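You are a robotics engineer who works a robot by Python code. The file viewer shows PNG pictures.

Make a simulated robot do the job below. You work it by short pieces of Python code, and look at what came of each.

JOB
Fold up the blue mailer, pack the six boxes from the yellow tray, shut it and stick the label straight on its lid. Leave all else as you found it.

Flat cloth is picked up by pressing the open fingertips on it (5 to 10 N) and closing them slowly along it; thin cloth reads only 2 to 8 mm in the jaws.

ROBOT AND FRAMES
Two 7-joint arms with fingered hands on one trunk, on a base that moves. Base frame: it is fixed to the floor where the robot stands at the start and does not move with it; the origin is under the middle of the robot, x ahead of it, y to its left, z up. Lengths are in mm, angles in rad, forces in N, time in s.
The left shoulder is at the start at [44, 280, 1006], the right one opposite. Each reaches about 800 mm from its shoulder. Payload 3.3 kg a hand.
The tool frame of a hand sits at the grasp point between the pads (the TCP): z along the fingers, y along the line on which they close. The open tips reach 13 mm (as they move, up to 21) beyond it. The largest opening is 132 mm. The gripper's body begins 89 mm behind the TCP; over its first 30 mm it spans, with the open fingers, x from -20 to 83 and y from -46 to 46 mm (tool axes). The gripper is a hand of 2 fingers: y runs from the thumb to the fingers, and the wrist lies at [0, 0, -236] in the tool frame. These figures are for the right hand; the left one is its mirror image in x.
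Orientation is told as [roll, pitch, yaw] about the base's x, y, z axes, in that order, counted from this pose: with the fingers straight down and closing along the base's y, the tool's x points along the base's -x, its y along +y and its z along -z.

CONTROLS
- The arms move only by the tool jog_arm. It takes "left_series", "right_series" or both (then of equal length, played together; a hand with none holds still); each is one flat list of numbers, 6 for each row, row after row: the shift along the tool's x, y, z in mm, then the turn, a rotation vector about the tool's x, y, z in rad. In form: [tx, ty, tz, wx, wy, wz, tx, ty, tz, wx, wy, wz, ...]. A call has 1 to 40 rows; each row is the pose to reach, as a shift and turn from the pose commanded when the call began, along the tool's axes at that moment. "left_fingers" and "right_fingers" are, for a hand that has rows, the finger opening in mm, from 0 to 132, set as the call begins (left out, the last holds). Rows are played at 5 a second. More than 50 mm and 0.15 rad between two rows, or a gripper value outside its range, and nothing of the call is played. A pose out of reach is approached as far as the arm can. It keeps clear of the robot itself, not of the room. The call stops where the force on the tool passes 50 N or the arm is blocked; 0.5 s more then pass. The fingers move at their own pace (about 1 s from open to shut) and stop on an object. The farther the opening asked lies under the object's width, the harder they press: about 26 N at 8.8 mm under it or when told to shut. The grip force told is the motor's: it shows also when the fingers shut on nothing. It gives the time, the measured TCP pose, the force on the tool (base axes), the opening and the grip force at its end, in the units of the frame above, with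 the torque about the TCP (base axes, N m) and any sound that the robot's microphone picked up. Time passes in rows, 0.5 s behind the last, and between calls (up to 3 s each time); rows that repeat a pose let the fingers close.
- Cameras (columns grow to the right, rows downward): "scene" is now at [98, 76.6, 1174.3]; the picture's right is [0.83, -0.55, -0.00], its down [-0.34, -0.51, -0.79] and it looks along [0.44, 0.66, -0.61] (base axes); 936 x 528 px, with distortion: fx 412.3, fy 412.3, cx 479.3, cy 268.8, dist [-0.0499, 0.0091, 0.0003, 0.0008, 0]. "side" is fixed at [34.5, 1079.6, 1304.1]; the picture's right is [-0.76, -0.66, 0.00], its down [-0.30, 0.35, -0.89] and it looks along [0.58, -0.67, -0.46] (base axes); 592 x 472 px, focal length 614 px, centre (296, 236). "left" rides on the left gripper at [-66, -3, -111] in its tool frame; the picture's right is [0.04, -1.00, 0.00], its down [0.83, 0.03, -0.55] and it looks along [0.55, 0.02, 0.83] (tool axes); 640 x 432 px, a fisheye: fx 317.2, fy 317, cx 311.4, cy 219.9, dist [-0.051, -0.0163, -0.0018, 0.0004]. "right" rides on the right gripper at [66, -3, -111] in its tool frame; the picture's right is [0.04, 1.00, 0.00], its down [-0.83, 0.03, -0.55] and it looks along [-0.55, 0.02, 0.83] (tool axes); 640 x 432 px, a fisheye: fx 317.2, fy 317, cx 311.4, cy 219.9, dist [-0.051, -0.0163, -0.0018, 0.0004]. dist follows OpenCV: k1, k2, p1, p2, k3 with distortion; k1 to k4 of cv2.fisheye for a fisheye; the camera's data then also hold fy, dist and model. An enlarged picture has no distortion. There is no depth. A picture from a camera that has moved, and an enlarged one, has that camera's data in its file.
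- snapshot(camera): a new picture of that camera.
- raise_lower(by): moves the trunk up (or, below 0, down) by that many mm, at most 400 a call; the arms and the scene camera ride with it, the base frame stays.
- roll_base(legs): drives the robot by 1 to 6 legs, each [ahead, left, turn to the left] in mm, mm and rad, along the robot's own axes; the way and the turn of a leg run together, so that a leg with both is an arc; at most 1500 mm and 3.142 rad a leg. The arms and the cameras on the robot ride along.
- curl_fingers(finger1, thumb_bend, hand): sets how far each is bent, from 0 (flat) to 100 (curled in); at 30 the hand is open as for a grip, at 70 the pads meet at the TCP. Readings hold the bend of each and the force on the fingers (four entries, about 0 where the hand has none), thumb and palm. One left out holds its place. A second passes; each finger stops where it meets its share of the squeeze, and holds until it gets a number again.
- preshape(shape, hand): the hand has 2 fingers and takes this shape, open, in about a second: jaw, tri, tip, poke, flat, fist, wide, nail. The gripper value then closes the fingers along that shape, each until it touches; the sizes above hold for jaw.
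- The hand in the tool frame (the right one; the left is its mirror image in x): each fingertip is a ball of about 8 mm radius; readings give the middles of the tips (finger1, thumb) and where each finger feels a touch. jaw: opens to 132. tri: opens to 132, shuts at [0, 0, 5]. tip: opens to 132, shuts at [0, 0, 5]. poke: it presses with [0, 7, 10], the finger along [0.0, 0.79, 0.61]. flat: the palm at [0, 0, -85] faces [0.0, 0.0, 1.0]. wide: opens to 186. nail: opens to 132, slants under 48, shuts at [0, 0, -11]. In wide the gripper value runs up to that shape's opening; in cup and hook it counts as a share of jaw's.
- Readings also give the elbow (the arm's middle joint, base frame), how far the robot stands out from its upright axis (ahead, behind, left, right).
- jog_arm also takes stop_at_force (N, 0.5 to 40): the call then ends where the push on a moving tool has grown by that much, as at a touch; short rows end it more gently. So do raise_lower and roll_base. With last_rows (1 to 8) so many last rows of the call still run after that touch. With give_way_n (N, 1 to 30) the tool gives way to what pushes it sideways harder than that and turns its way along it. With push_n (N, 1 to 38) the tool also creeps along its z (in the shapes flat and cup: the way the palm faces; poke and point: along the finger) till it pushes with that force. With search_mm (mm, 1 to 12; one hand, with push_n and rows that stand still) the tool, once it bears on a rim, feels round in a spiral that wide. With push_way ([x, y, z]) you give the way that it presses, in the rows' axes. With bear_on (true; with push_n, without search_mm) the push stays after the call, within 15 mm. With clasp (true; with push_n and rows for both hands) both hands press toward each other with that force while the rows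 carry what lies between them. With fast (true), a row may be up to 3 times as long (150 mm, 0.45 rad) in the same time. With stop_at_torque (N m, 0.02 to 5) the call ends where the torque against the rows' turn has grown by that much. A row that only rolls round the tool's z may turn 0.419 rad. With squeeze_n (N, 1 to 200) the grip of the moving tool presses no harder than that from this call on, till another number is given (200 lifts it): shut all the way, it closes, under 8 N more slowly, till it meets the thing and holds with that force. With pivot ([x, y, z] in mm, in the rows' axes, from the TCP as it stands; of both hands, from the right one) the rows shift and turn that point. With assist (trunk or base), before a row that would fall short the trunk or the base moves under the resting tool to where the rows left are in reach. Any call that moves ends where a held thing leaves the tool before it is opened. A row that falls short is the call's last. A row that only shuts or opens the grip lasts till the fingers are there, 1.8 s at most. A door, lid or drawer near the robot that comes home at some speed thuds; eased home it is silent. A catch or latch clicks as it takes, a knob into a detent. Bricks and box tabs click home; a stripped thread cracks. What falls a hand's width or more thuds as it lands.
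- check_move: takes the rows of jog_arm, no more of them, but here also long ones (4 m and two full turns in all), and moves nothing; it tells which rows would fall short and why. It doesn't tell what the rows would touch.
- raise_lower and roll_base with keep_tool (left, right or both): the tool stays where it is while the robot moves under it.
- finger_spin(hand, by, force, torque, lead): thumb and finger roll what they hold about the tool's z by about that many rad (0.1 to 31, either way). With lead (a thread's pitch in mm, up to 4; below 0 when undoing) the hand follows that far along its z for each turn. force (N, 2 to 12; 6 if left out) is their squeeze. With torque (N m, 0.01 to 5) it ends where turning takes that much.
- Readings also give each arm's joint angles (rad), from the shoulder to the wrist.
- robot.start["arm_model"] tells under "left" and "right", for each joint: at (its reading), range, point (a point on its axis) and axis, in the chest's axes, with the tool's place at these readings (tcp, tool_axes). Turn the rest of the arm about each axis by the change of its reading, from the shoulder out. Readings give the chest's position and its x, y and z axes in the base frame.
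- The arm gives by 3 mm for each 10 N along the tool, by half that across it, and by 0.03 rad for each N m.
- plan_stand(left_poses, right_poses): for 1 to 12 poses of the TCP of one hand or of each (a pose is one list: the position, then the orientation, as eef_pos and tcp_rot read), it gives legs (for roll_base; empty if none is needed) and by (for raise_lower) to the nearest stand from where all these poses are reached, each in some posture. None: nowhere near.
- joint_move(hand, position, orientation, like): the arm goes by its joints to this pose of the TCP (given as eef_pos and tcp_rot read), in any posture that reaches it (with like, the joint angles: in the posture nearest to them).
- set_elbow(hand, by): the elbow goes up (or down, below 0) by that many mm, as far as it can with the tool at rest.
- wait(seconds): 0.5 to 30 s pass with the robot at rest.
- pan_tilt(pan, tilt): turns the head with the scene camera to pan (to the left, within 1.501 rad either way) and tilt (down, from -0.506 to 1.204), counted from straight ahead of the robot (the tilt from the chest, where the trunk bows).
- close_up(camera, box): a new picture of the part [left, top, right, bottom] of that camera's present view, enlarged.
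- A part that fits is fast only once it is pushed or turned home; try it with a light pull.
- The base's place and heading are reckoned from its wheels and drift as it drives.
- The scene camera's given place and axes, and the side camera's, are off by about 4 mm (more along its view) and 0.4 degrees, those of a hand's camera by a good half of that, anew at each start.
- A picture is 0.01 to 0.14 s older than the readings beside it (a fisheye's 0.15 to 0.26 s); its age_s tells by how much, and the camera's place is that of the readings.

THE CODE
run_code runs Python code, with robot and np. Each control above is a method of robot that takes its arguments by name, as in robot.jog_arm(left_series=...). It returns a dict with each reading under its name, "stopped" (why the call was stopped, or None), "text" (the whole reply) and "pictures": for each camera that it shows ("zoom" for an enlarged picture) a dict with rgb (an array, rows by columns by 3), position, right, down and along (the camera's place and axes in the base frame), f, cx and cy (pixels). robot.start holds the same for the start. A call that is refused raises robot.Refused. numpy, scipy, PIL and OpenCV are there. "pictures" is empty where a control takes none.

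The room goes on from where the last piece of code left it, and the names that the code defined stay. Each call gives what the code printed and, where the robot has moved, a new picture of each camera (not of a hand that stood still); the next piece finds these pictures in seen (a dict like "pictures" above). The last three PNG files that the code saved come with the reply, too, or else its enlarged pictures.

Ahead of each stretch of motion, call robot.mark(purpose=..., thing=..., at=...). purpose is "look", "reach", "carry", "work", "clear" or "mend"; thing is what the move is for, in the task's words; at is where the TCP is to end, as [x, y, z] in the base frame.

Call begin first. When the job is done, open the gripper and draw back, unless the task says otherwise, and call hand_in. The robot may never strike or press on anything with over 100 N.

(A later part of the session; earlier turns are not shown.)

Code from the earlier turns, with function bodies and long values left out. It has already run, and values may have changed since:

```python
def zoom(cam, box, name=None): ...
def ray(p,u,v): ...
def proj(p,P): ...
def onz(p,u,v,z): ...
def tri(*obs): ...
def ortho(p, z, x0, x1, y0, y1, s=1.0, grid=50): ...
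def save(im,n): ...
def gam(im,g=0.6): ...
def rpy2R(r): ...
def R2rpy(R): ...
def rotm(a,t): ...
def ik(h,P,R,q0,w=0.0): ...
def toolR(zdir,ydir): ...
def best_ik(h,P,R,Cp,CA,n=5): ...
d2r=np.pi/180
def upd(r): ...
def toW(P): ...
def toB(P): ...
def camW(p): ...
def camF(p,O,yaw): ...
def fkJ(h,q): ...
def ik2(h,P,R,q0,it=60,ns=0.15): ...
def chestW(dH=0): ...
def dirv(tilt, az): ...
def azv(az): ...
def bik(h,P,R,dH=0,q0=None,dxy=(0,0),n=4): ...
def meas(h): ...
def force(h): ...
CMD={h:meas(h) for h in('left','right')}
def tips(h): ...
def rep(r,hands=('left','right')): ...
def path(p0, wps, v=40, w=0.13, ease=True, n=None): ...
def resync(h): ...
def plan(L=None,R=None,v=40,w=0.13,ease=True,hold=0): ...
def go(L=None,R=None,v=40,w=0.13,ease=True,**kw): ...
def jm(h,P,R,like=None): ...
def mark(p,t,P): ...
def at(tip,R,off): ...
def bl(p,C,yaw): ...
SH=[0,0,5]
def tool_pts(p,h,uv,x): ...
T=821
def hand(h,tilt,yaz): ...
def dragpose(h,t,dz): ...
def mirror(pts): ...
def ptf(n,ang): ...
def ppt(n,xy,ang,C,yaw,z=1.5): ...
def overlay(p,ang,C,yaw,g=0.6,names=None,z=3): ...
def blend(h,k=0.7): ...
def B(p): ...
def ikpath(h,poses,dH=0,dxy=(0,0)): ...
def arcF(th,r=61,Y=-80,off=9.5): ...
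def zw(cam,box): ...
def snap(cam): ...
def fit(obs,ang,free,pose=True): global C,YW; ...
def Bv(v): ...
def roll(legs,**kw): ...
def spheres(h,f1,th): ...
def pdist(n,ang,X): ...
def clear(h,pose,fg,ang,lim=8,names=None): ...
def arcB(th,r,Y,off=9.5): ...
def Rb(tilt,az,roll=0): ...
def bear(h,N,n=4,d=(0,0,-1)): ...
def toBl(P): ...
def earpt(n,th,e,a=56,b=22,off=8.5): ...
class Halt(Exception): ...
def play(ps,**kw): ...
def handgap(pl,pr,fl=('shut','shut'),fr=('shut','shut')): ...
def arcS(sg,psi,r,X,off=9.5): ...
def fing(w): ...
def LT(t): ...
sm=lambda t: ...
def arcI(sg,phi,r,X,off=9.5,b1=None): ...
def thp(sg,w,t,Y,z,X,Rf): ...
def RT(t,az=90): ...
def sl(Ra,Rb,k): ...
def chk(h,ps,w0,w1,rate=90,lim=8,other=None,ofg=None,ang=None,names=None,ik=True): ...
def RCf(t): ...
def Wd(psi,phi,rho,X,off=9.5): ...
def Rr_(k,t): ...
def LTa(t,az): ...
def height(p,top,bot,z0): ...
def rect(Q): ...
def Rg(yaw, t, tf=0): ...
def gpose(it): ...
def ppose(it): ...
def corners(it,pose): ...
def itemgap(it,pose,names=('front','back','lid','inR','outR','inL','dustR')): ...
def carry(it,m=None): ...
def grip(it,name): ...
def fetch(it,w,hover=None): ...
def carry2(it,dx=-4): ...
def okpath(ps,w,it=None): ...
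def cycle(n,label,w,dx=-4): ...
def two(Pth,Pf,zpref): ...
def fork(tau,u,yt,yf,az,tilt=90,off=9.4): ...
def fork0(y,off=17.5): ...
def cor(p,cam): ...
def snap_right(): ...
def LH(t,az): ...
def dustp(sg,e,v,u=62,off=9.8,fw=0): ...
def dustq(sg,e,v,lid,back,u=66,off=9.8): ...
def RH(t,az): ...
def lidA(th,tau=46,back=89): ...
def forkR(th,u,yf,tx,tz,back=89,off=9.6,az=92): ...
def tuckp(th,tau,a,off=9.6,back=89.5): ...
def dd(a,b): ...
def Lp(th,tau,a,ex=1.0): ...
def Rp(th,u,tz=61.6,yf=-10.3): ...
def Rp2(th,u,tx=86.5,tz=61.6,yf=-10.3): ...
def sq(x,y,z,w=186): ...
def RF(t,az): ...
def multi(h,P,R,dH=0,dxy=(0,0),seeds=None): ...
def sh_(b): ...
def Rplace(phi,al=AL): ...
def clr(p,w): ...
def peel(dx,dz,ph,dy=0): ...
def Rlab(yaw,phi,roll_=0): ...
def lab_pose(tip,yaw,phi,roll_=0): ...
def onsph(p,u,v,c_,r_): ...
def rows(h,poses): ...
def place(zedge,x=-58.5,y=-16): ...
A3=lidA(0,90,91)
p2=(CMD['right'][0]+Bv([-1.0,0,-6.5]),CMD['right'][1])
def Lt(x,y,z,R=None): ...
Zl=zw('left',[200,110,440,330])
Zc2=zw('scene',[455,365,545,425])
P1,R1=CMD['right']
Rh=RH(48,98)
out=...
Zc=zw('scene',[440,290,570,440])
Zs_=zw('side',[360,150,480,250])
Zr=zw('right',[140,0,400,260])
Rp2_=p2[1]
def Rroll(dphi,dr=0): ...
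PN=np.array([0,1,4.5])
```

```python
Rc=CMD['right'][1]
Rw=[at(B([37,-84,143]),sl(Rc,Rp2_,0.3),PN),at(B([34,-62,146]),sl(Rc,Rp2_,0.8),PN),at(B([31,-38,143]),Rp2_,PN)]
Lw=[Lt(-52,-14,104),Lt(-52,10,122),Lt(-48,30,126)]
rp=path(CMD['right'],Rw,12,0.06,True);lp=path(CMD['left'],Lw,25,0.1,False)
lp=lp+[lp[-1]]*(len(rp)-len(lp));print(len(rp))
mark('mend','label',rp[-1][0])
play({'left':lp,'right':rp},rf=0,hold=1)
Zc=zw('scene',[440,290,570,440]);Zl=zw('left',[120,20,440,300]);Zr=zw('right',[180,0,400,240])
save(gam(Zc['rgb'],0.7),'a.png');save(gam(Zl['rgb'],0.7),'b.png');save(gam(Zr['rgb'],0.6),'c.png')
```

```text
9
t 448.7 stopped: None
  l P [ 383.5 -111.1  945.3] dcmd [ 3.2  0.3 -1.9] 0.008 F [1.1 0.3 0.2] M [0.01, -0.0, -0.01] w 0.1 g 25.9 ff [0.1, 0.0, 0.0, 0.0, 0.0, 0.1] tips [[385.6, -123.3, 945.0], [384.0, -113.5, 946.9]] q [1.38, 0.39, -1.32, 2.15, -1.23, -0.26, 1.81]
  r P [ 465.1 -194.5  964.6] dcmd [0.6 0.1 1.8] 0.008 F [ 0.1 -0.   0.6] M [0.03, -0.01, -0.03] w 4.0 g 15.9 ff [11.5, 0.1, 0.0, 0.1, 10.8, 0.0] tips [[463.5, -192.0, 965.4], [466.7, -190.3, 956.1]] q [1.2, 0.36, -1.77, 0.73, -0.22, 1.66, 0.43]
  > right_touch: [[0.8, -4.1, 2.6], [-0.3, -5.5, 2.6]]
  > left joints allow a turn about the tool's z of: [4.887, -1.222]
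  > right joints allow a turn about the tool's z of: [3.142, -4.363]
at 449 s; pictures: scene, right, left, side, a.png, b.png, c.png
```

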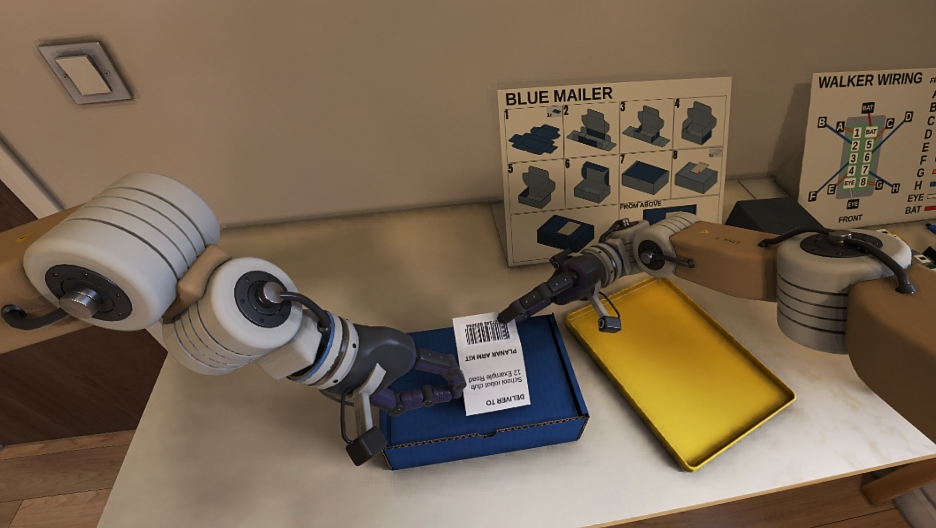

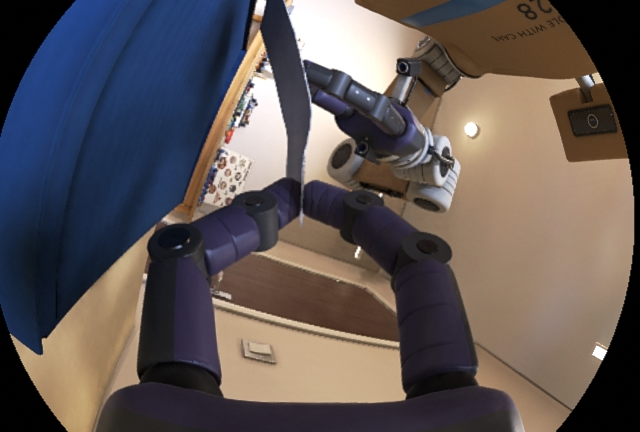

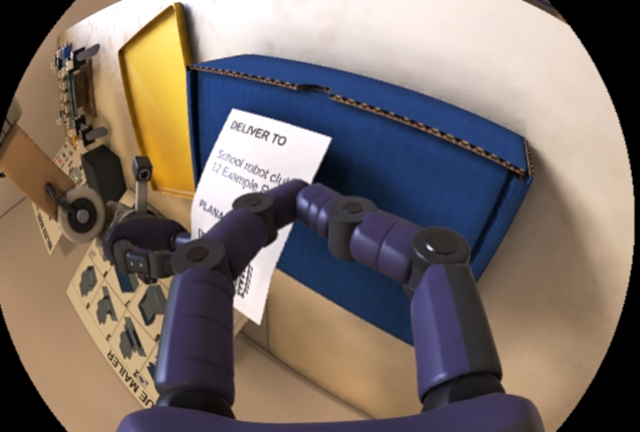

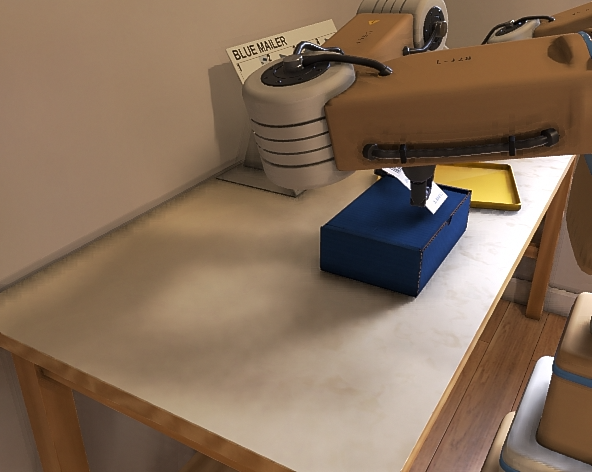

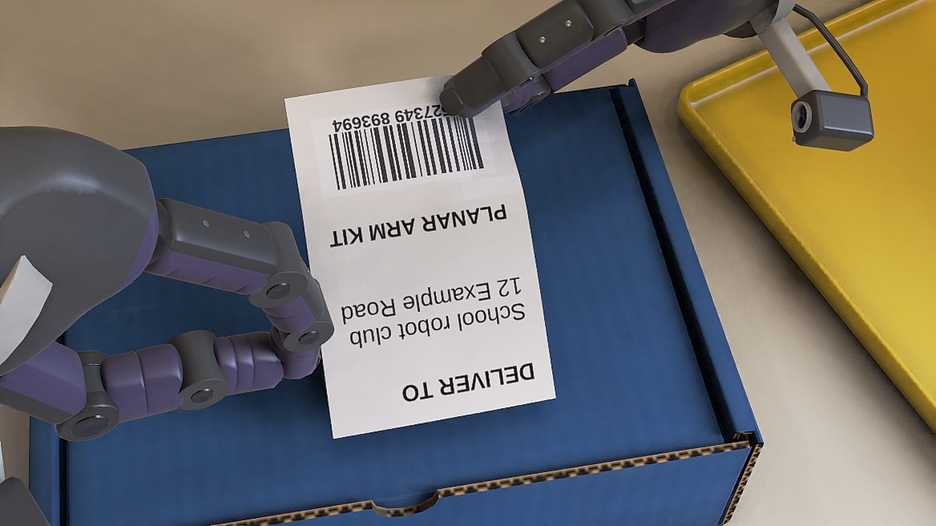

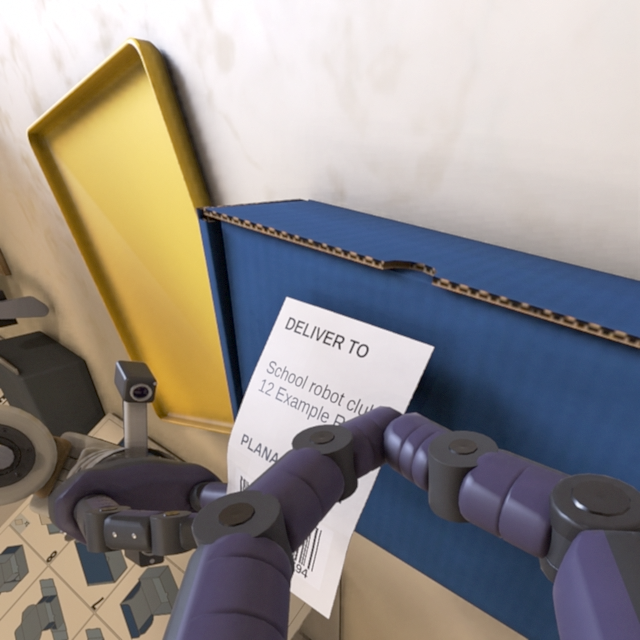

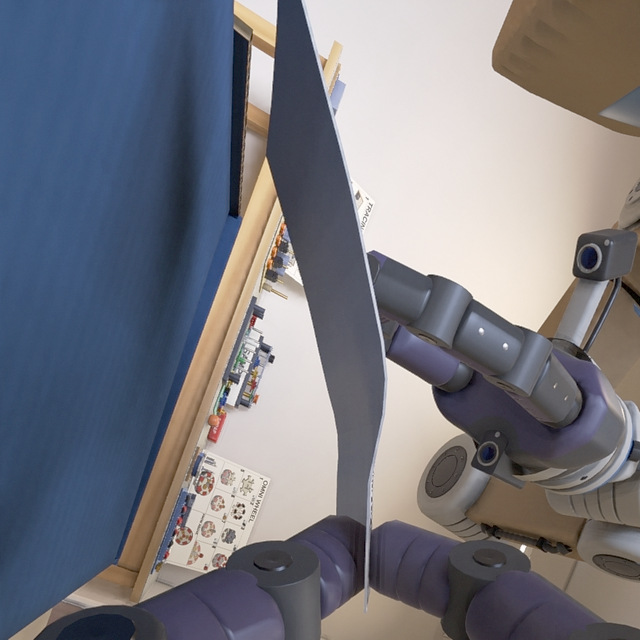

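```python
FL_,e1=tri((Zc,333,439),(Zl,434,346));FR_,e2=tri((Zc,556,398),(Zl,286,297));BL_,e3=tri((Zc,285,99),(Zl,328,619))
print(toBl(FL_).round(1),toBl(FR_).round(1),toBl(BL_).round(1),e1,e2,e3)
d_=toBl(FL_)-toBl(FR_);print('edge yaw',np.degrees(np.arctan2(d_[1],d_[0]))-90);d_=toBl(BL_)-toBl(FL_);print('side yaw',np.degrees(np.arctan2(d_[1],d_[0])))
PN=np.array([0,-4.8,2.6]);Pm,Rm=meas('right');tp=Pm+Rm@PN;print(toBl(tp))
print([toBl(onz(Zc,*u,T+74)).round(1) for u in [(749,446),(439,494),(240,524)]])
print(toBl(tri((Zc,724,444),(Zl,221,222))[0]))
for dphi,x,z in [(20,31,118),(22,32,116)]:
    p=at(B([x,-37.5,z]),Rroll(dphi,2),PN)
    print(dphi,clear('right',p,(fing(0),fing(12)),A3,lim=14,names=['lid','outR','back']),clear('right',p,(fing(18),fing(18)),A3,lim=6,names=['lid','outR','back']))
```

```text
[-58.4  21.4  83.5] [-54.9 -55.5  82. ] [ 38.4  24.2 143.8] [0.0, 0.0] [0.4, 0.4] [0.6, 0.6]
edge yaw 2.579142982389911
side yaw 1.6647046051965422
[ 34.4 -38.2 139.4]
[array([ -78.5, -117.3,   74. ]), array([-78.2, -11. ,  74. ]), array([-77.7,  54.7,  74. ])]
[ -73.4 -111.    69. ]
20 {'th_0/lid': (9, 'o'), 'th_1/lid': (11, 'o'), 'th_0/back': (9, 'i'), 'th_1/back': (11, 'i')} {}
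22 {'th_0/lid': (9, 'o'), 'th_1/lid': (10, 'o'), 'th_0/back': (9, 'o'), 'th_1/back': (10, 'o')} {}
at 449 s; pictures: none, as the robot has not moved
```

```python
Yc=rotm([0,0,1],-2.2*d2r)
Rw=[at(B([33.5,-39,133]),Yc@Rroll(1,1),PN),at(B([33,-39,123]),Yc@Rroll(11,1.5),PN),at(B([32.5,-39,114]),Yc@Rroll(22,2),PN)]
Lw=[Lt(-44,10,120),Lt(-38,-20,108)]
pl=plan(Lw,Rw,v=14,w=0.07)
print(len(pl['right']),min(handgap(a,b,(fing(0),fing(0)),(fing(0),fing(0)))[0] for a,b in zip(pl['left'],pl['right'])))
mark('mend','label',pl['right'][-1][0])
play(pl,hold=1)
Zc=zw('scene',[440,290,570,440]);Zl=zw('left',[180,60,480,340]);Zr=zw('right',[180,0,400,240])
save(gam(Zc['rgb'],0.7),'a.png');save(gam(Zl['rgb'],0.7),'b.png');save(gam(Zr['rgb'],0.6),'c.png')
print([toBl(t).round(1) for t in tips('left')],[toBl(t).round(1) for t in tips('right')])
```

```text
8 52
t 450.9 stopped: None
  l P [ 390.9 -160.1  931.7] dcmd [0.2 1.1 2.5] 0.008 F [-0.2 -0.3 -0.5] M [-0.01, 0.03, 0.01] w 0.1 g 26.3 ff [0.0, 0.0, 0.1, 0.0, 0.1, 0.0] tips [[393.0, -172.3, 931.4], [391.5, -162.6, 933.3]] q [1.35, 0.23, -1.38, 1.96, -1.18, -0.33, 1.76]
  r P [ 461.  -195.7  938.8] dcmd [-0.4 -0.6 -0. ] 0.001 F [-0.6  0.4  0. ] M [-0.04, -0.0, 0.0] w 4.0 g 16.1 ff [11.5, 0.1, 0.0, 0.0, 10.6, 0.0] tips [[459.4, -193.1, 938.9], [465.9, -191.9, 931.5]] q [1.28, 0.49, -1.91, 1.01, -0.1, 1.37, 0.18]
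  > right_touch: [[-0.1, -4.0, 3.2], [0.8, -3.4, 2.7]]
  > left joints allow a turn about the tool's z of: [5.061, -1.222]
  > right joints allow a turn about the tool's z of: [3.84, -4.363]
[array([-37.9, -18.9, 110.4]), array([-39.4,  -9.2, 112.3])] [array([ 28.3, -40.2, 117.9]), array([ 34.9, -39. , 110.5])]
at 451 s; pictures: scene, right, left, side, a.png, b.png, c.png
```

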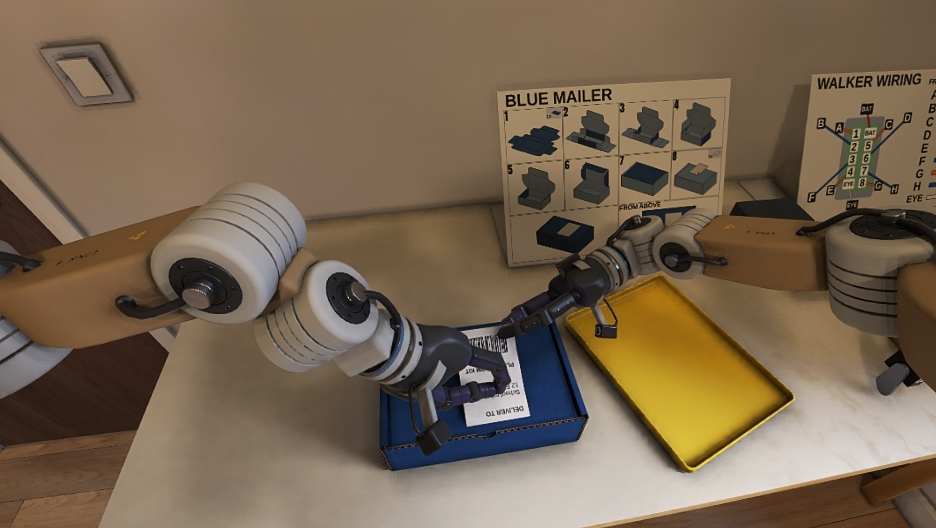

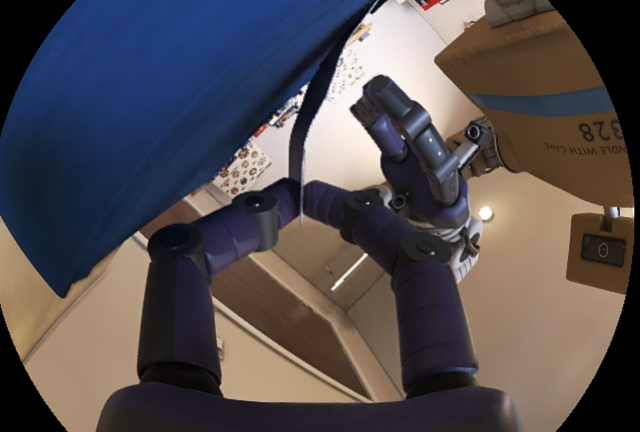

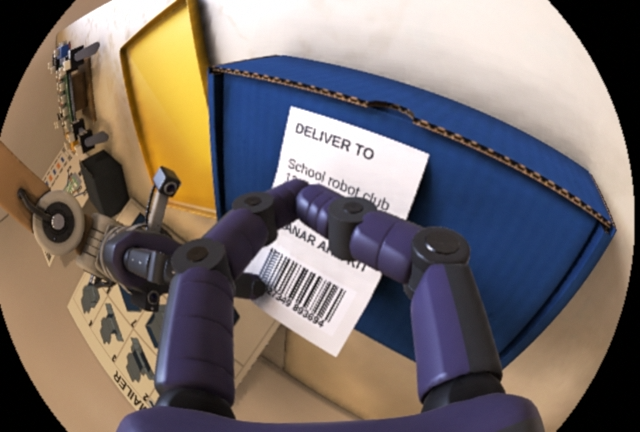

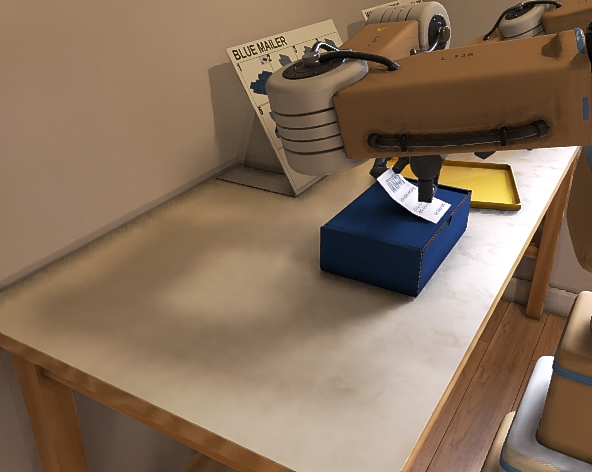

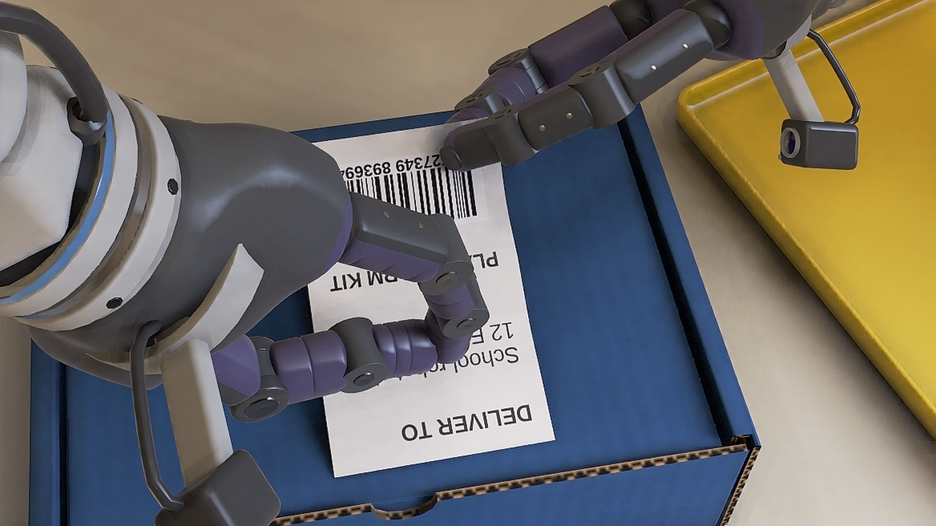

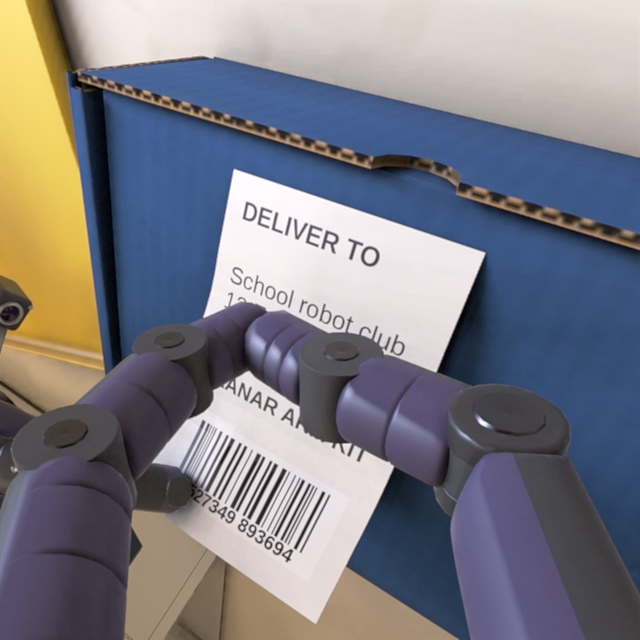

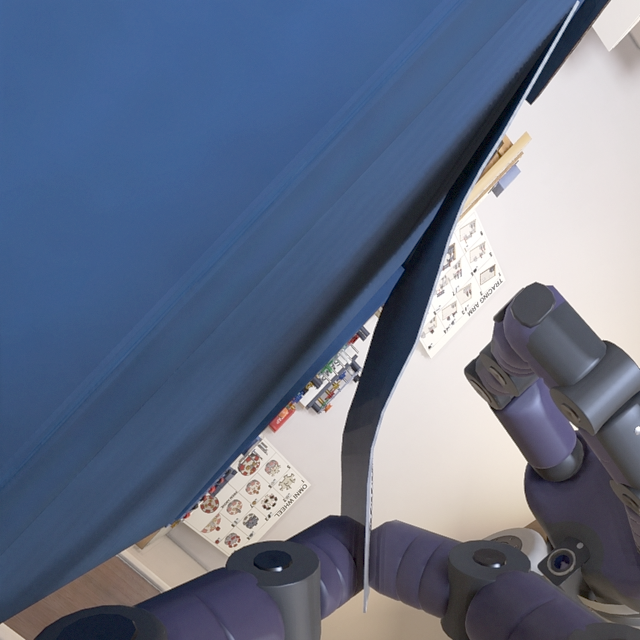

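```python
FL_,e1=tri((Zc,335,477),(Zl,486,253));FR_,e2=tri((Zc,555,439),(Zl,235,169))
print(toBl(FL_).round(1),toBl(FR_).round(1),e1,e2)
def yaw2(p,a,b,z):
    a_,b_=toBl(onz(p,*a,T+z)),toBl(onz(p,*b,T+z));return a_.round(1),b_.round(1),round(np.degrees(np.arctan2(*(a_-b_)[[1,0]]))-90,2)
print(yaw2(Zc,(335,477),(555,439),73),yaw2(Zc,(275,520),(747,447),74))
print(yaw2(Zl,(486,253),(235,169),73),yaw2(Zl,(636,238),(78,77),74))
```

```text
[-60.5  21.2  61.8] [-62.3 -55.2  68.5] [0.5, 0.5] [0.2, 0.2]
(array([-65.7,  21.6,  73. ]), array([-64.5, -54.3,  73. ]), np.float64(0.96)) (array([-77.2,  43. ,  74. ]), array([ -77.8, -117.8,   74. ]), np.float64(-0.21))
(array([-64.6,  22.9,  73. ]), array([-64. , -51.9,  73. ]), np.float64(0.5)) (array([-78. ,  49.2,  74. ]), array([ -76.2, -116.2,   74. ]), np.float64(0.59))
at 451 s; pictures: none, as the robot has not moved
```

```python
Rn=at(B([35,-39,113.5]),rotm([0,0,1],-0.5*d2r)@CMD['right'][1],PN)
pl={'left':[Lt(-39,-20,103),Lt(-40,-20,96),Lt(-40,-20,89),Lt(-40,-20,84),Lt(-40,-20,81.5)],'right':[((CMD['right'][0]+Rn[0])/2,sl(CMD['right'][1],Rn[1],0.5))]+[Rn]*4}
mark('work','label',pl['left'][-1][0])
play(pl,quiet=True)
bear('left',7,n=5)
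Zc=zw('scene',[440,290,570,440]);Zl=zw('left',[180,60,480,340]);Zr=zw('right',[240,0,440,240])
save(gam(Zc['rgb'],0.7),'a.png');save(gam(Zl['rgb'],0.7),'b.png');save(gam(Zr['rgb'],0.6),'c.png')
print([toBl(t).round(1) for t in tips('left')],[toBl(t).round(1) for t in tips('right')])
```

```text
t 453.7 stopped: None
  l P [ 387.3 -161.4  902.3] dcmd [-0.1  0.4  1.1] 0.000 F [-0.3  0.5  4.4] M [-0.02, -0.04, 0.01] w 0.1 g 8.8 ff [0.1, 0.0, 0.0, 0.0, 0.0, 0.0] tips [[389.5, -173.8, 902.6], [387.8, -162.8, 902.9]] q [1.27, 0.24, -1.42, 1.95, -1.11, -0.4, 1.67]
  r P [ 464.1 -193.4  938.2] dcmd [ 0.2  1.7 -0.1] 0.004 F [ 0.8 -0.1  0.9] M [0.01, -0.0, -0.01] w 4.0 g 16.1 ff [11.7, 0.0, 0.0, 0.1, 10.9, 0.0] tips [[462.5, -190.8, 938.3], [469.0, -189.6, 930.8]] q [1.28, 0.48, -1.9, 1.0, -0.1, 1.37, 0.18]
  > right_touch: [[0.1, -3.8, 2.8], [0.0, -3.3, 2.4]]
  > left joints allow a turn about the tool's z of: [4.887, -1.396]
[array([-41.4, -20.3,  81.6]), array([-43. ,  -9.3,  81.9])] [array([ 31.4, -37.9, 117.3]), array([ 38. , -36.8, 109.8])]
at 454 s; pictures: scene, left, side, a.png, b.png, c.png
```

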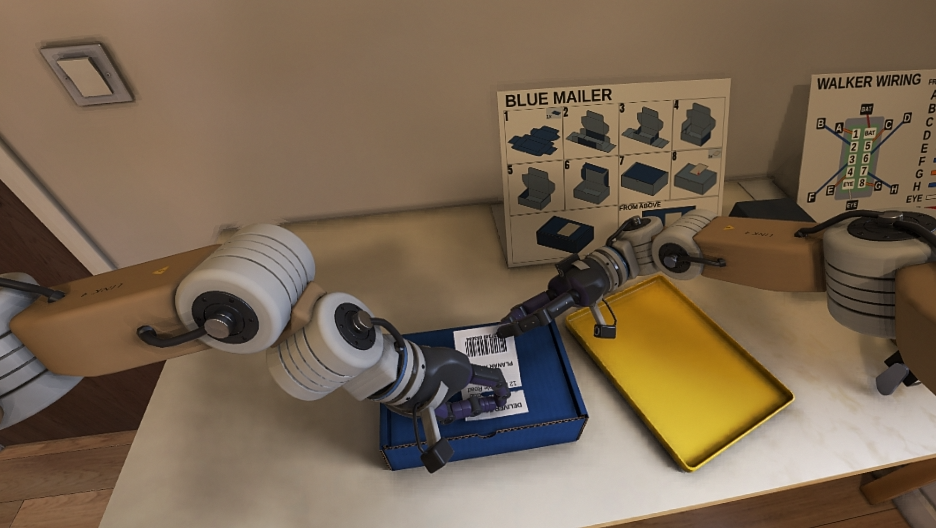

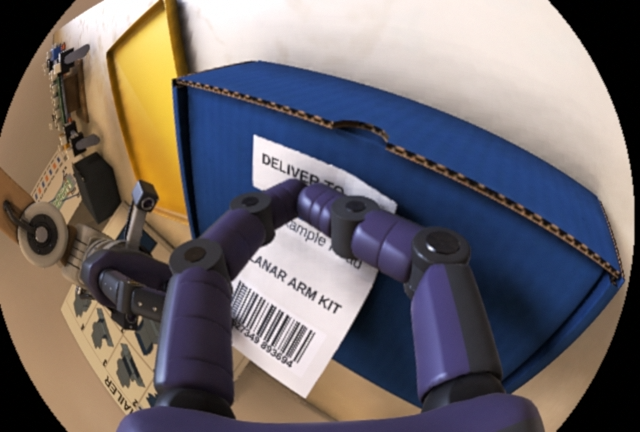

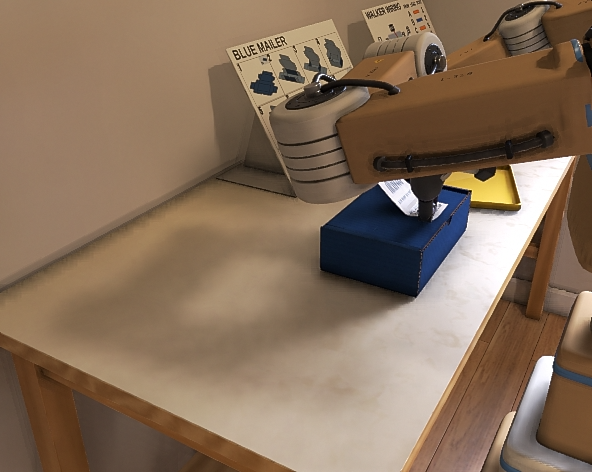

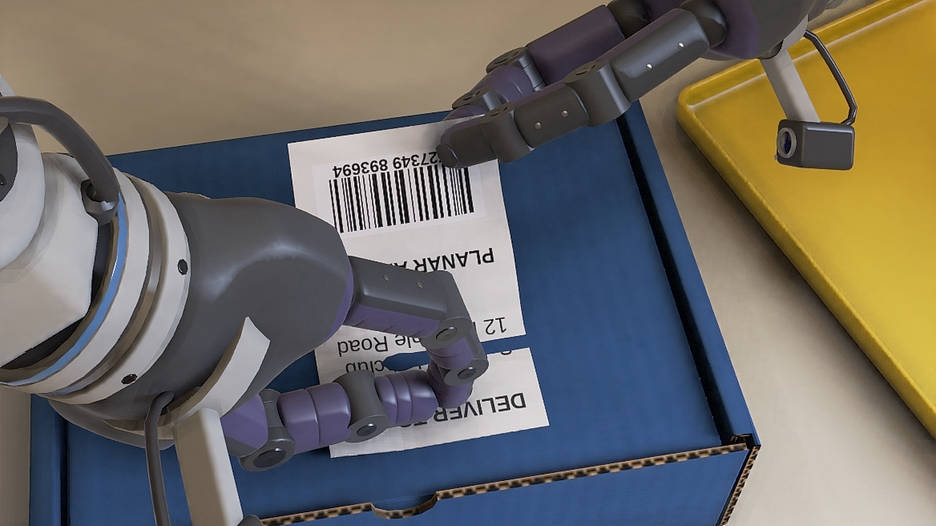

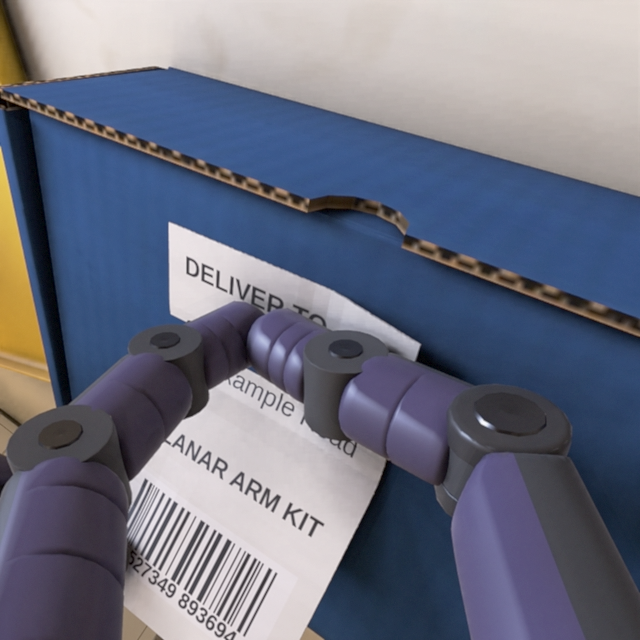

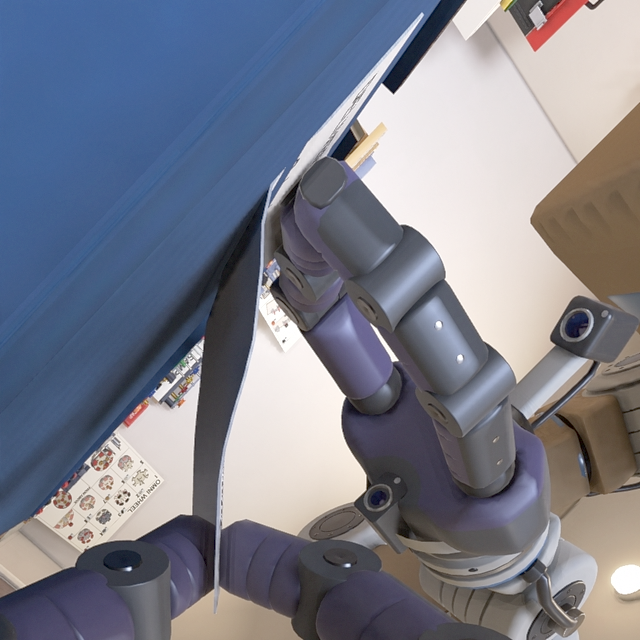

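```python
r=upd(robot.wait(seconds=0.5));rep(r)
print([toBl(t).round(1) for t in tips('left')],toBl(meas('left')[0]),toBl(CMD['left'][0]))
print(yaw2(Zc,(331,458),(549,425),73.5),yaw2(Zc,(275,520),(747,447),74))
print(yaw2(Zl,(421,344),(169,222),73.5),yaw2(Zl,(636,327),(5,95),74))
print(r['text'])
```

```text
t 454.2 stopped: None
  l P [ 386.4 -161.6  899.7] dcmd [-1.1  0.3 -1.5] 0.001 F [0.7 2.8 6.6] M [-0.04, -0.01, 0.04] w 0.1 g 6.8 ff [0.1, 0.1, 0.1, 0.0, 0.0, 0.1] tips [[388.6, -173.9, 900.0], [386.8, -162.9, 900.3]] q [1.27, 0.24, -1.42, 1.95, -1.11, -0.41, 1.67]
  r P [ 464.1 -193.4  938.2] dcmd [0. 0. 0.] 0.003 F [-0.9  0.3 -0.9] M [0.02, 0.03, -0.01] w 4.0 g 16.1 ff [11.8, 0.0, 0.0, 0.1, 11.2, 0.0] tips [[462.4, -190.8, 938.3], [469.0, -189.6, 930.9]] q [1.28, 0.48, -1.9, 1.0, -0.1, 1.37, 0.18]
  > right_touch: [[0.5, -4.3, 3.2], [0.6, -4.2, 3.2]]
[array([-42.3, -20.4,  79. ]), array([-44. ,  -9.4,  79.3])] [-44.4  -8.1  78.7] [-43.4  -8.4  80.2]
(array([-59.6,  22.2,  73.5]), array([-59.9, -53.3,  73.5]), np.float64(-0.17)) (array([-77.6,  43.1,  74. ]), array([ -78.2, -117.8,   74. ]), np.float64(-0.21))
(array([-56.5,  21.7,  73.5]), array([-58.9, -51.3,  73.5]), np.float64(-1.93)) (array([-77. ,  54.1,  74. ]), array([ -76.2, -115.1,   74. ]), np.float64(0.29))
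time_s: 454.2
left_eef_pos: [438.9, 297.4, 899.7]
left_tcp_rot: [0.619, 0.005, -2.779]
left_force: [0.2, 2.9, 6.6]
left_mean force: [-0.77, 0.9, 4.37]
left_still pressing with: 7
left_moment: [-0.04, -0.02, 0.04]
left_gripper_width: 0.1
left_grip_force: 6.8
left_shape: wide
left_bend: [67.0, 72.0]
left_finger forces: [0.1, 0.1, 0.1, 0.0, 0.0, 0.1]
left_fingertips: [[-0.1, 10.4, 7.0], [0.2, 1.5, 0.3]]
left_joint angles: [1.269, 0.244, -1.422, 1.948, -1.112, -0.408, 1.67]
left_elbow: [353.0, 664.4, 1123.1]
right_eef_pos: [521.0, 279.8, 938.2]
right_tcp_rot: [1.396, -0.741, 0.701]
right_force: [-0.9, 0.1, -0.9]
right_mean force: [0.19, -0.04, 0.03]
right_moment: [0.02, 0.03, -0.01]
right_gripper_width: 4.0
right_grip_force: 16.1
right_shape: wide
right_bend: [73.0, 67.0]
right_finger forces: [11.8, 0.0, 0.0, 0.1, 11.2, 0.0]
right_fingertips: [[0.0, 0.7, 3.0], [0.4, -9.3, 2.5]]
right_touch: [[0.5, -4.3, 3.2], [0.6, -4.2, 3.2]]
right_joint angles: [1.276, 0.485, -1.902, 0.997, -0.096, 1.372, 0.183]
right_elbow: [458.8, -49.6, 1116.2]
trunk travel left (down, up): [-490.0, 270.0]
robot x, y, heading: [113.2, 291.5, 0.175]
stands out: [547.0, 311.0, 379.0, 464.0]
chest position: [125.1, 290.2, 1209.7]
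chest axes: [[0.9839, 0.1767, -0.0254], [-0.1767, 0.9843, 0.0006], [0.0251, 0.0039, 0.9997]]
head pan, tilt: [-0.148, 0.801]
at 454 s; pictures: scene, side
```

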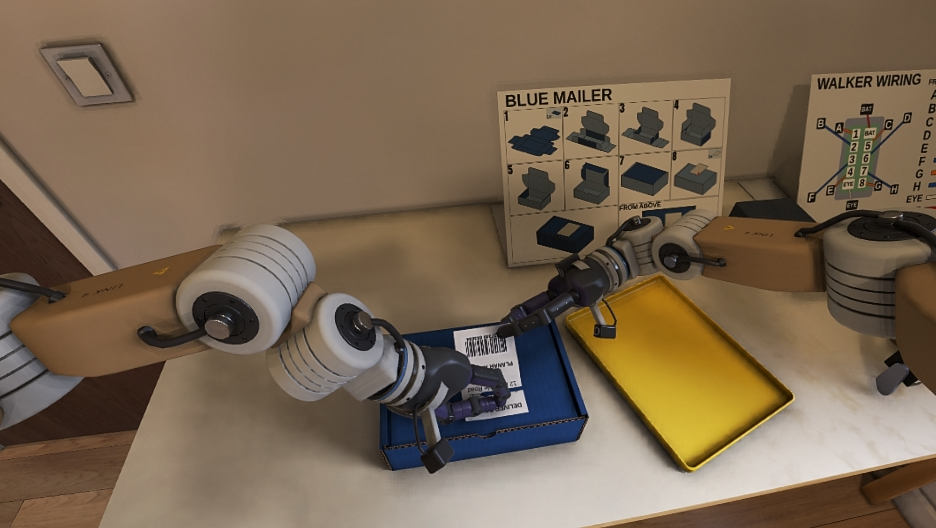

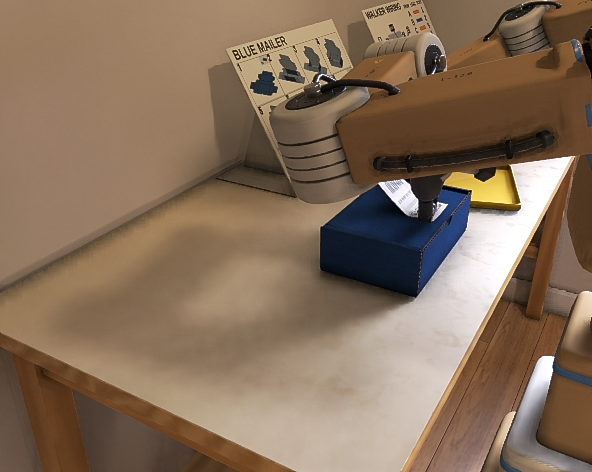

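```python
Zc=zw('scene',[440,330,600,450]);Zs_=zw('side',[360,170,480,270]);Zr=zw('right',[220,0,440,240])
save(gam(Zc['rgb'],0.7),'a.png');save(gam(Zs_['rgb'],0.7),'b.png');save(gam(Zr['rgb'],0.6),'c.png')
```

```text
at 454 s; pictures: a.png, b.png, c.png
```

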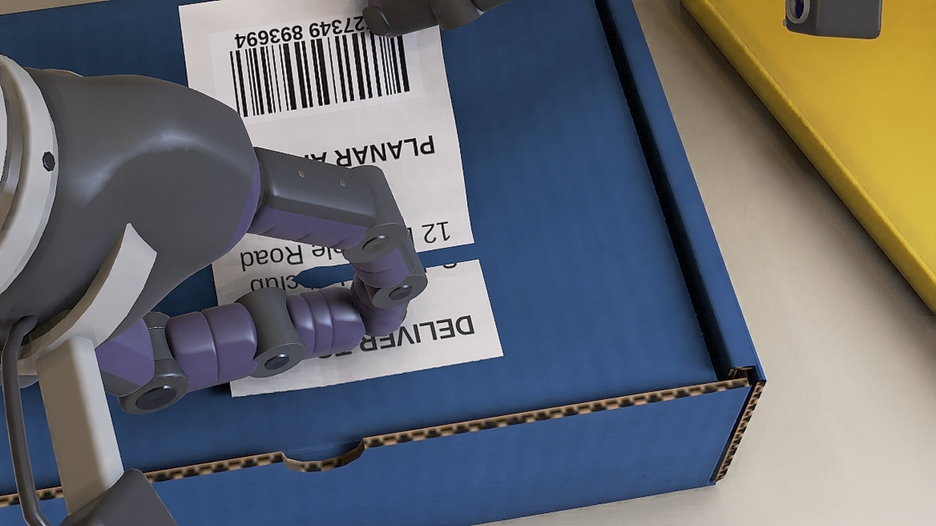

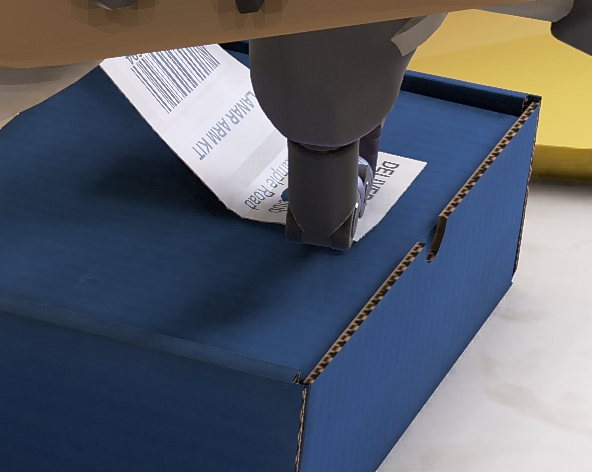

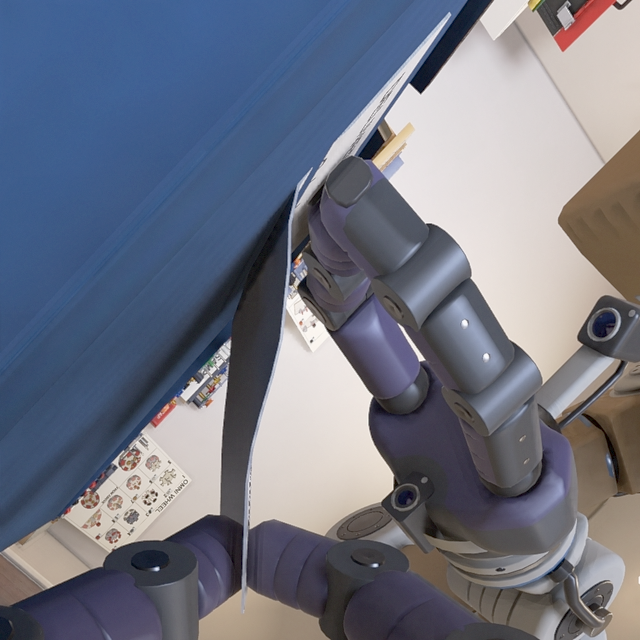

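```python
resync('left')
def dab(x,y,zc=81.0,N=7,n=5,up=8,frm=None):
    t=toBl(tips('left')[0])
    ps=[Lt(t[0],t[1],t[2]+up*0.7),Lt((t[0]+x)/2,(t[1]+y)/2,zc+up),Lt(x,y,zc+up*0.6),Lt(x,y,zc)]
    mark('work','label',ps[-1][0])
    play({'left':ps},quiet=True);return bear('left',N,n=n)
dab(-43,3)
Zc=zw('scene',[440,330,600,450]);Zl=zw('left',[160,60,480,340]);Zr=zw('right',[220,0,440,240])
save(gam(Zc['rgb'],0.7),'a.png');save(gam(Zl['rgb'],0.7),'b.png');save(gam(Zr['rgb'],0.6),'c.png')
print([toBl(t).round(1) for t in tips('left')])
```

```text
t 457.0 stopped: None
  l P [ 385.6 -136.3  900.2] dcmd [-0.2  0.8  1.9] 0.000 F [-0.8  1.7  7.1] M [-0.01, -0.04, -0.02] w 0.1 g 7.6 ff [0.1, 0.0, 0.0, 0.1, 0.0, 0.0] tips [[388.4, -150.1, 901.2], [385.5, -138.2, 900.2]] q [1.26, 0.32, -1.4, 2.01, -1.13, -0.39, 1.66]
  r P [ 464.1 -193.4  938.3] dcmd [-0.1  0.   0.1] 0.003 F [-0.   0.3  0.8] M [0.03, -0.01, -0.01] w 4.2 g 15.7 ff [12.2, 0.0, 0.0, 0.0, 11.4, 0.0] tips [[462.4, -190.8, 938.4], [469.0, -189.6, 930.9]] q [1.28, 0.48, -1.9, 1.0, -0.1, 1.37, 0.18]
  > right_touch: [[0.6, -4.3, 3.0], [-0.3, -2.9, 3.5]]
  > left joints allow a turn about the tool's z of: [4.887, -1.396]
[array([-42.4,   3.3,  80.2]), array([-45.1,  15.3,  79.2])]
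at 457 s; pictures: scene, left, side, a.png, b.png, c.png
```

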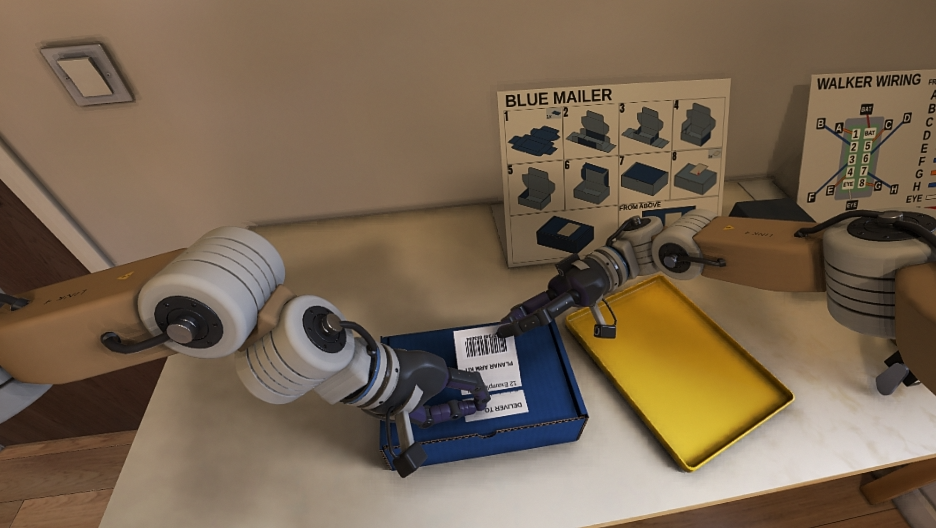

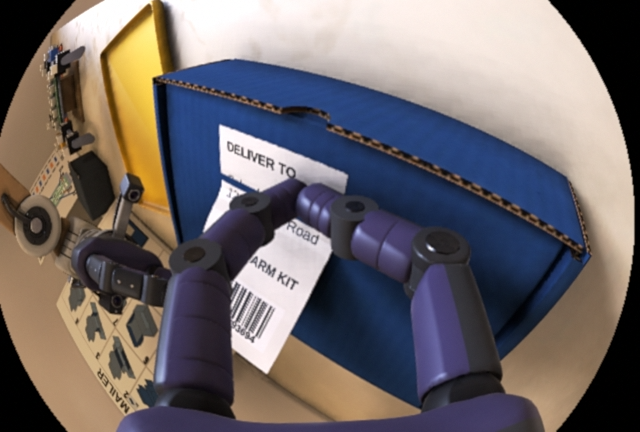

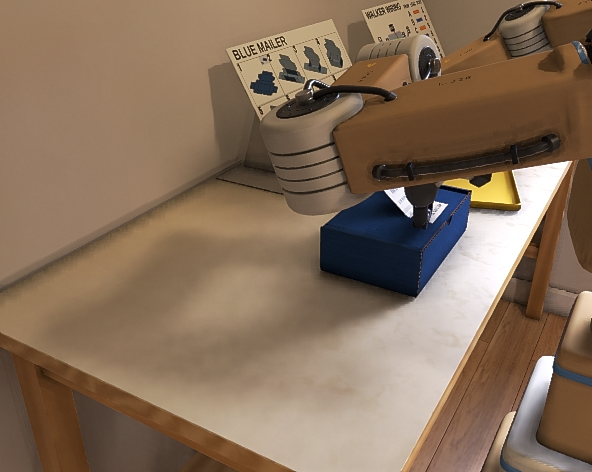

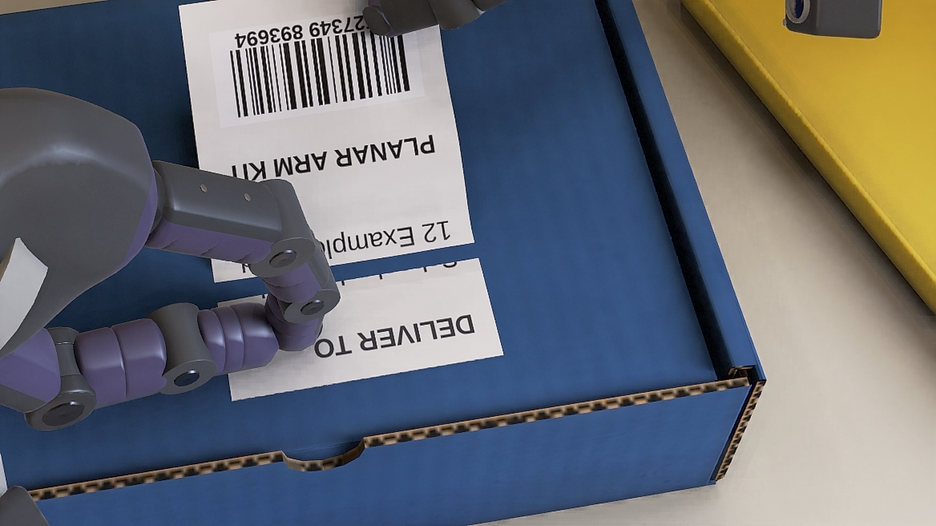

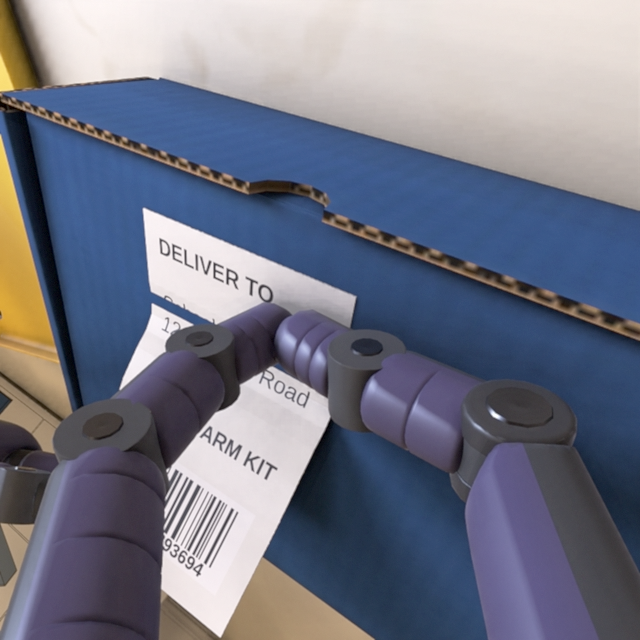

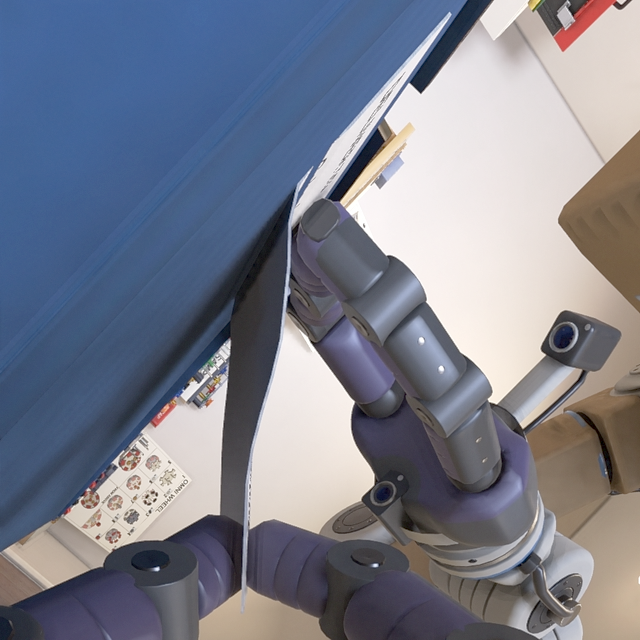

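```python
dab(-43,-45,N=8)
P1,R1=CMD['right']
out=[(P1+Bv([0,0,1]),R1),(P1+Bv([2,0,1.5]),R1),(P1+Bv([6,0,2]),R1),(P1+Bv([11,-1,2]),R1),(P1+Bv([17,-2,2]),R1),(P1+Bv([24,-4,2]),R1)]
chk('right',out,4,16,rate=40,ang=A3,lim=8,names=['lid','outR','back'])
mark('clear','label',out[-1][0])
r=play({'right':out},rf=16,stop_at_force=7)
Zc=zw('scene',[440,290,600,450]);Zl=zw('left',[160,60,480,380]);Zr=zw('right',[200,0,440,260])
save(gam(Zc['rgb'],0.7),'a.png');save(gam(Zl['rgb'],0.7),'b.png');save(gam(Zr['rgb'],0.6),'c.png')
print([toBl(t).round(1) for t in tips('left')],[toBl(t).round(1) for t in tips('right')])
```

```text
t 459.4 stopped: None
  l P [ 385.3 -186.   899.8] dcmd [-0.   0.3  1.7] 0.000 F [ 0.5 -0.7  7. ] M [-0.04, -0.05, -0.03] w 0.1 g 5.3 ff [0.0, 0.0, 0.0, 0.0, 0.1, 0.1] tips [[387.0, -199.5, 901.1], [385.7, -189.0, 900.5]] q [1.27, 0.15, -1.42, 1.86, -1.13, -0.41, 1.67]
  r P [ 464.  -193.6  938.1] dcmd [-0.  -0.1 -0.2] 0.002 F [ 0.2 -0.3 -0.5] M [-0.02, -0.02, -0.01] w 3.4 g 15.8 ff [11.5, 0.0, 0.0, 0.0, 11.3, 0.1] tips [[462.4, -191.0, 938.2], [469.0, -189.8, 930.7]] q [1.28, 0.48, -1.9, 1.0, -0.1, 1.37, 0.18]
  > right_touch: [[0.5, -4.1, 3.8], [-0.5, -4.1, 3.1]]
  > left joints allow a turn about the tool's z of: [5.061, -1.396]
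0 [ 33. -41. 118.] w16 {'th_0/lid': (6, 'o'), 'th_1/lid': (8, 'o'), 'th_0/back': (6, 'o'), 'th_1/back': (8, 'o')}  e0 m0.62
1 [ 35. -41. 119.] w16 {'th_0/lid': (7, 'o'), 'th_0/back': (7, 'o')}  e0 m0.61
2 [ 39. -41. 119.] w16 {}  e0 m0.59
3 [ 44. -42. 119.] w16 {}  e0 m0.56
4 [ 50. -43. 119.] w16 {}  e0 m0.52
5 [ 57. -45. 119.] w16 {}  e0 m0.48
[ 1.3  0.4 -1.9  0.7 -0.1  1.5  0.2]
t 462.4 stopped: None
  l P [ 385.5 -185.9  899.8] dcmd [0.2 0.4 1.7] 0.000 F [-0.6 -0.5  8.2] M [-0.07, -0.01, 0.0] w 0.1 g 4.6 ff [0.1, 0.1, 0.0, 0.0, 0.1, 0.1] tips [[387.2, -199.4, 901.1], [385.9, -188.9, 900.5]] q [1.27, 0.15, -1.42, 1.86, -1.13, -0.41, 1.67]
  r P [ 488.5 -199.   941.8] dcmd [ 0.4 -1.6  1.7] 0.000 F [ 0.1 -1.1  0. ] M [0.05, 0.0, 0.03] w 16.3 g 0.1 ff [0.0, 0.0, 0.1, 0.0, 0.0, 0.0] tips [[476.2, -197.9, 952.6], [497.7, -192.5, 928.9]] q [1.27, 0.39, -1.9, 0.77, -0.09, 1.51, 0.2]
  > right joints allow a turn about the tool's z of: [3.491, -4.014]
[array([-43.9, -45.9,  80.1]), array([-45.1, -35.4,  79.5])] [array([ 45. , -45.1, 131.6]), array([ 66.6, -39.9, 107.9])]
at 462 s; pictures: scene, right, left, side, a.png, b.png, c.png
```

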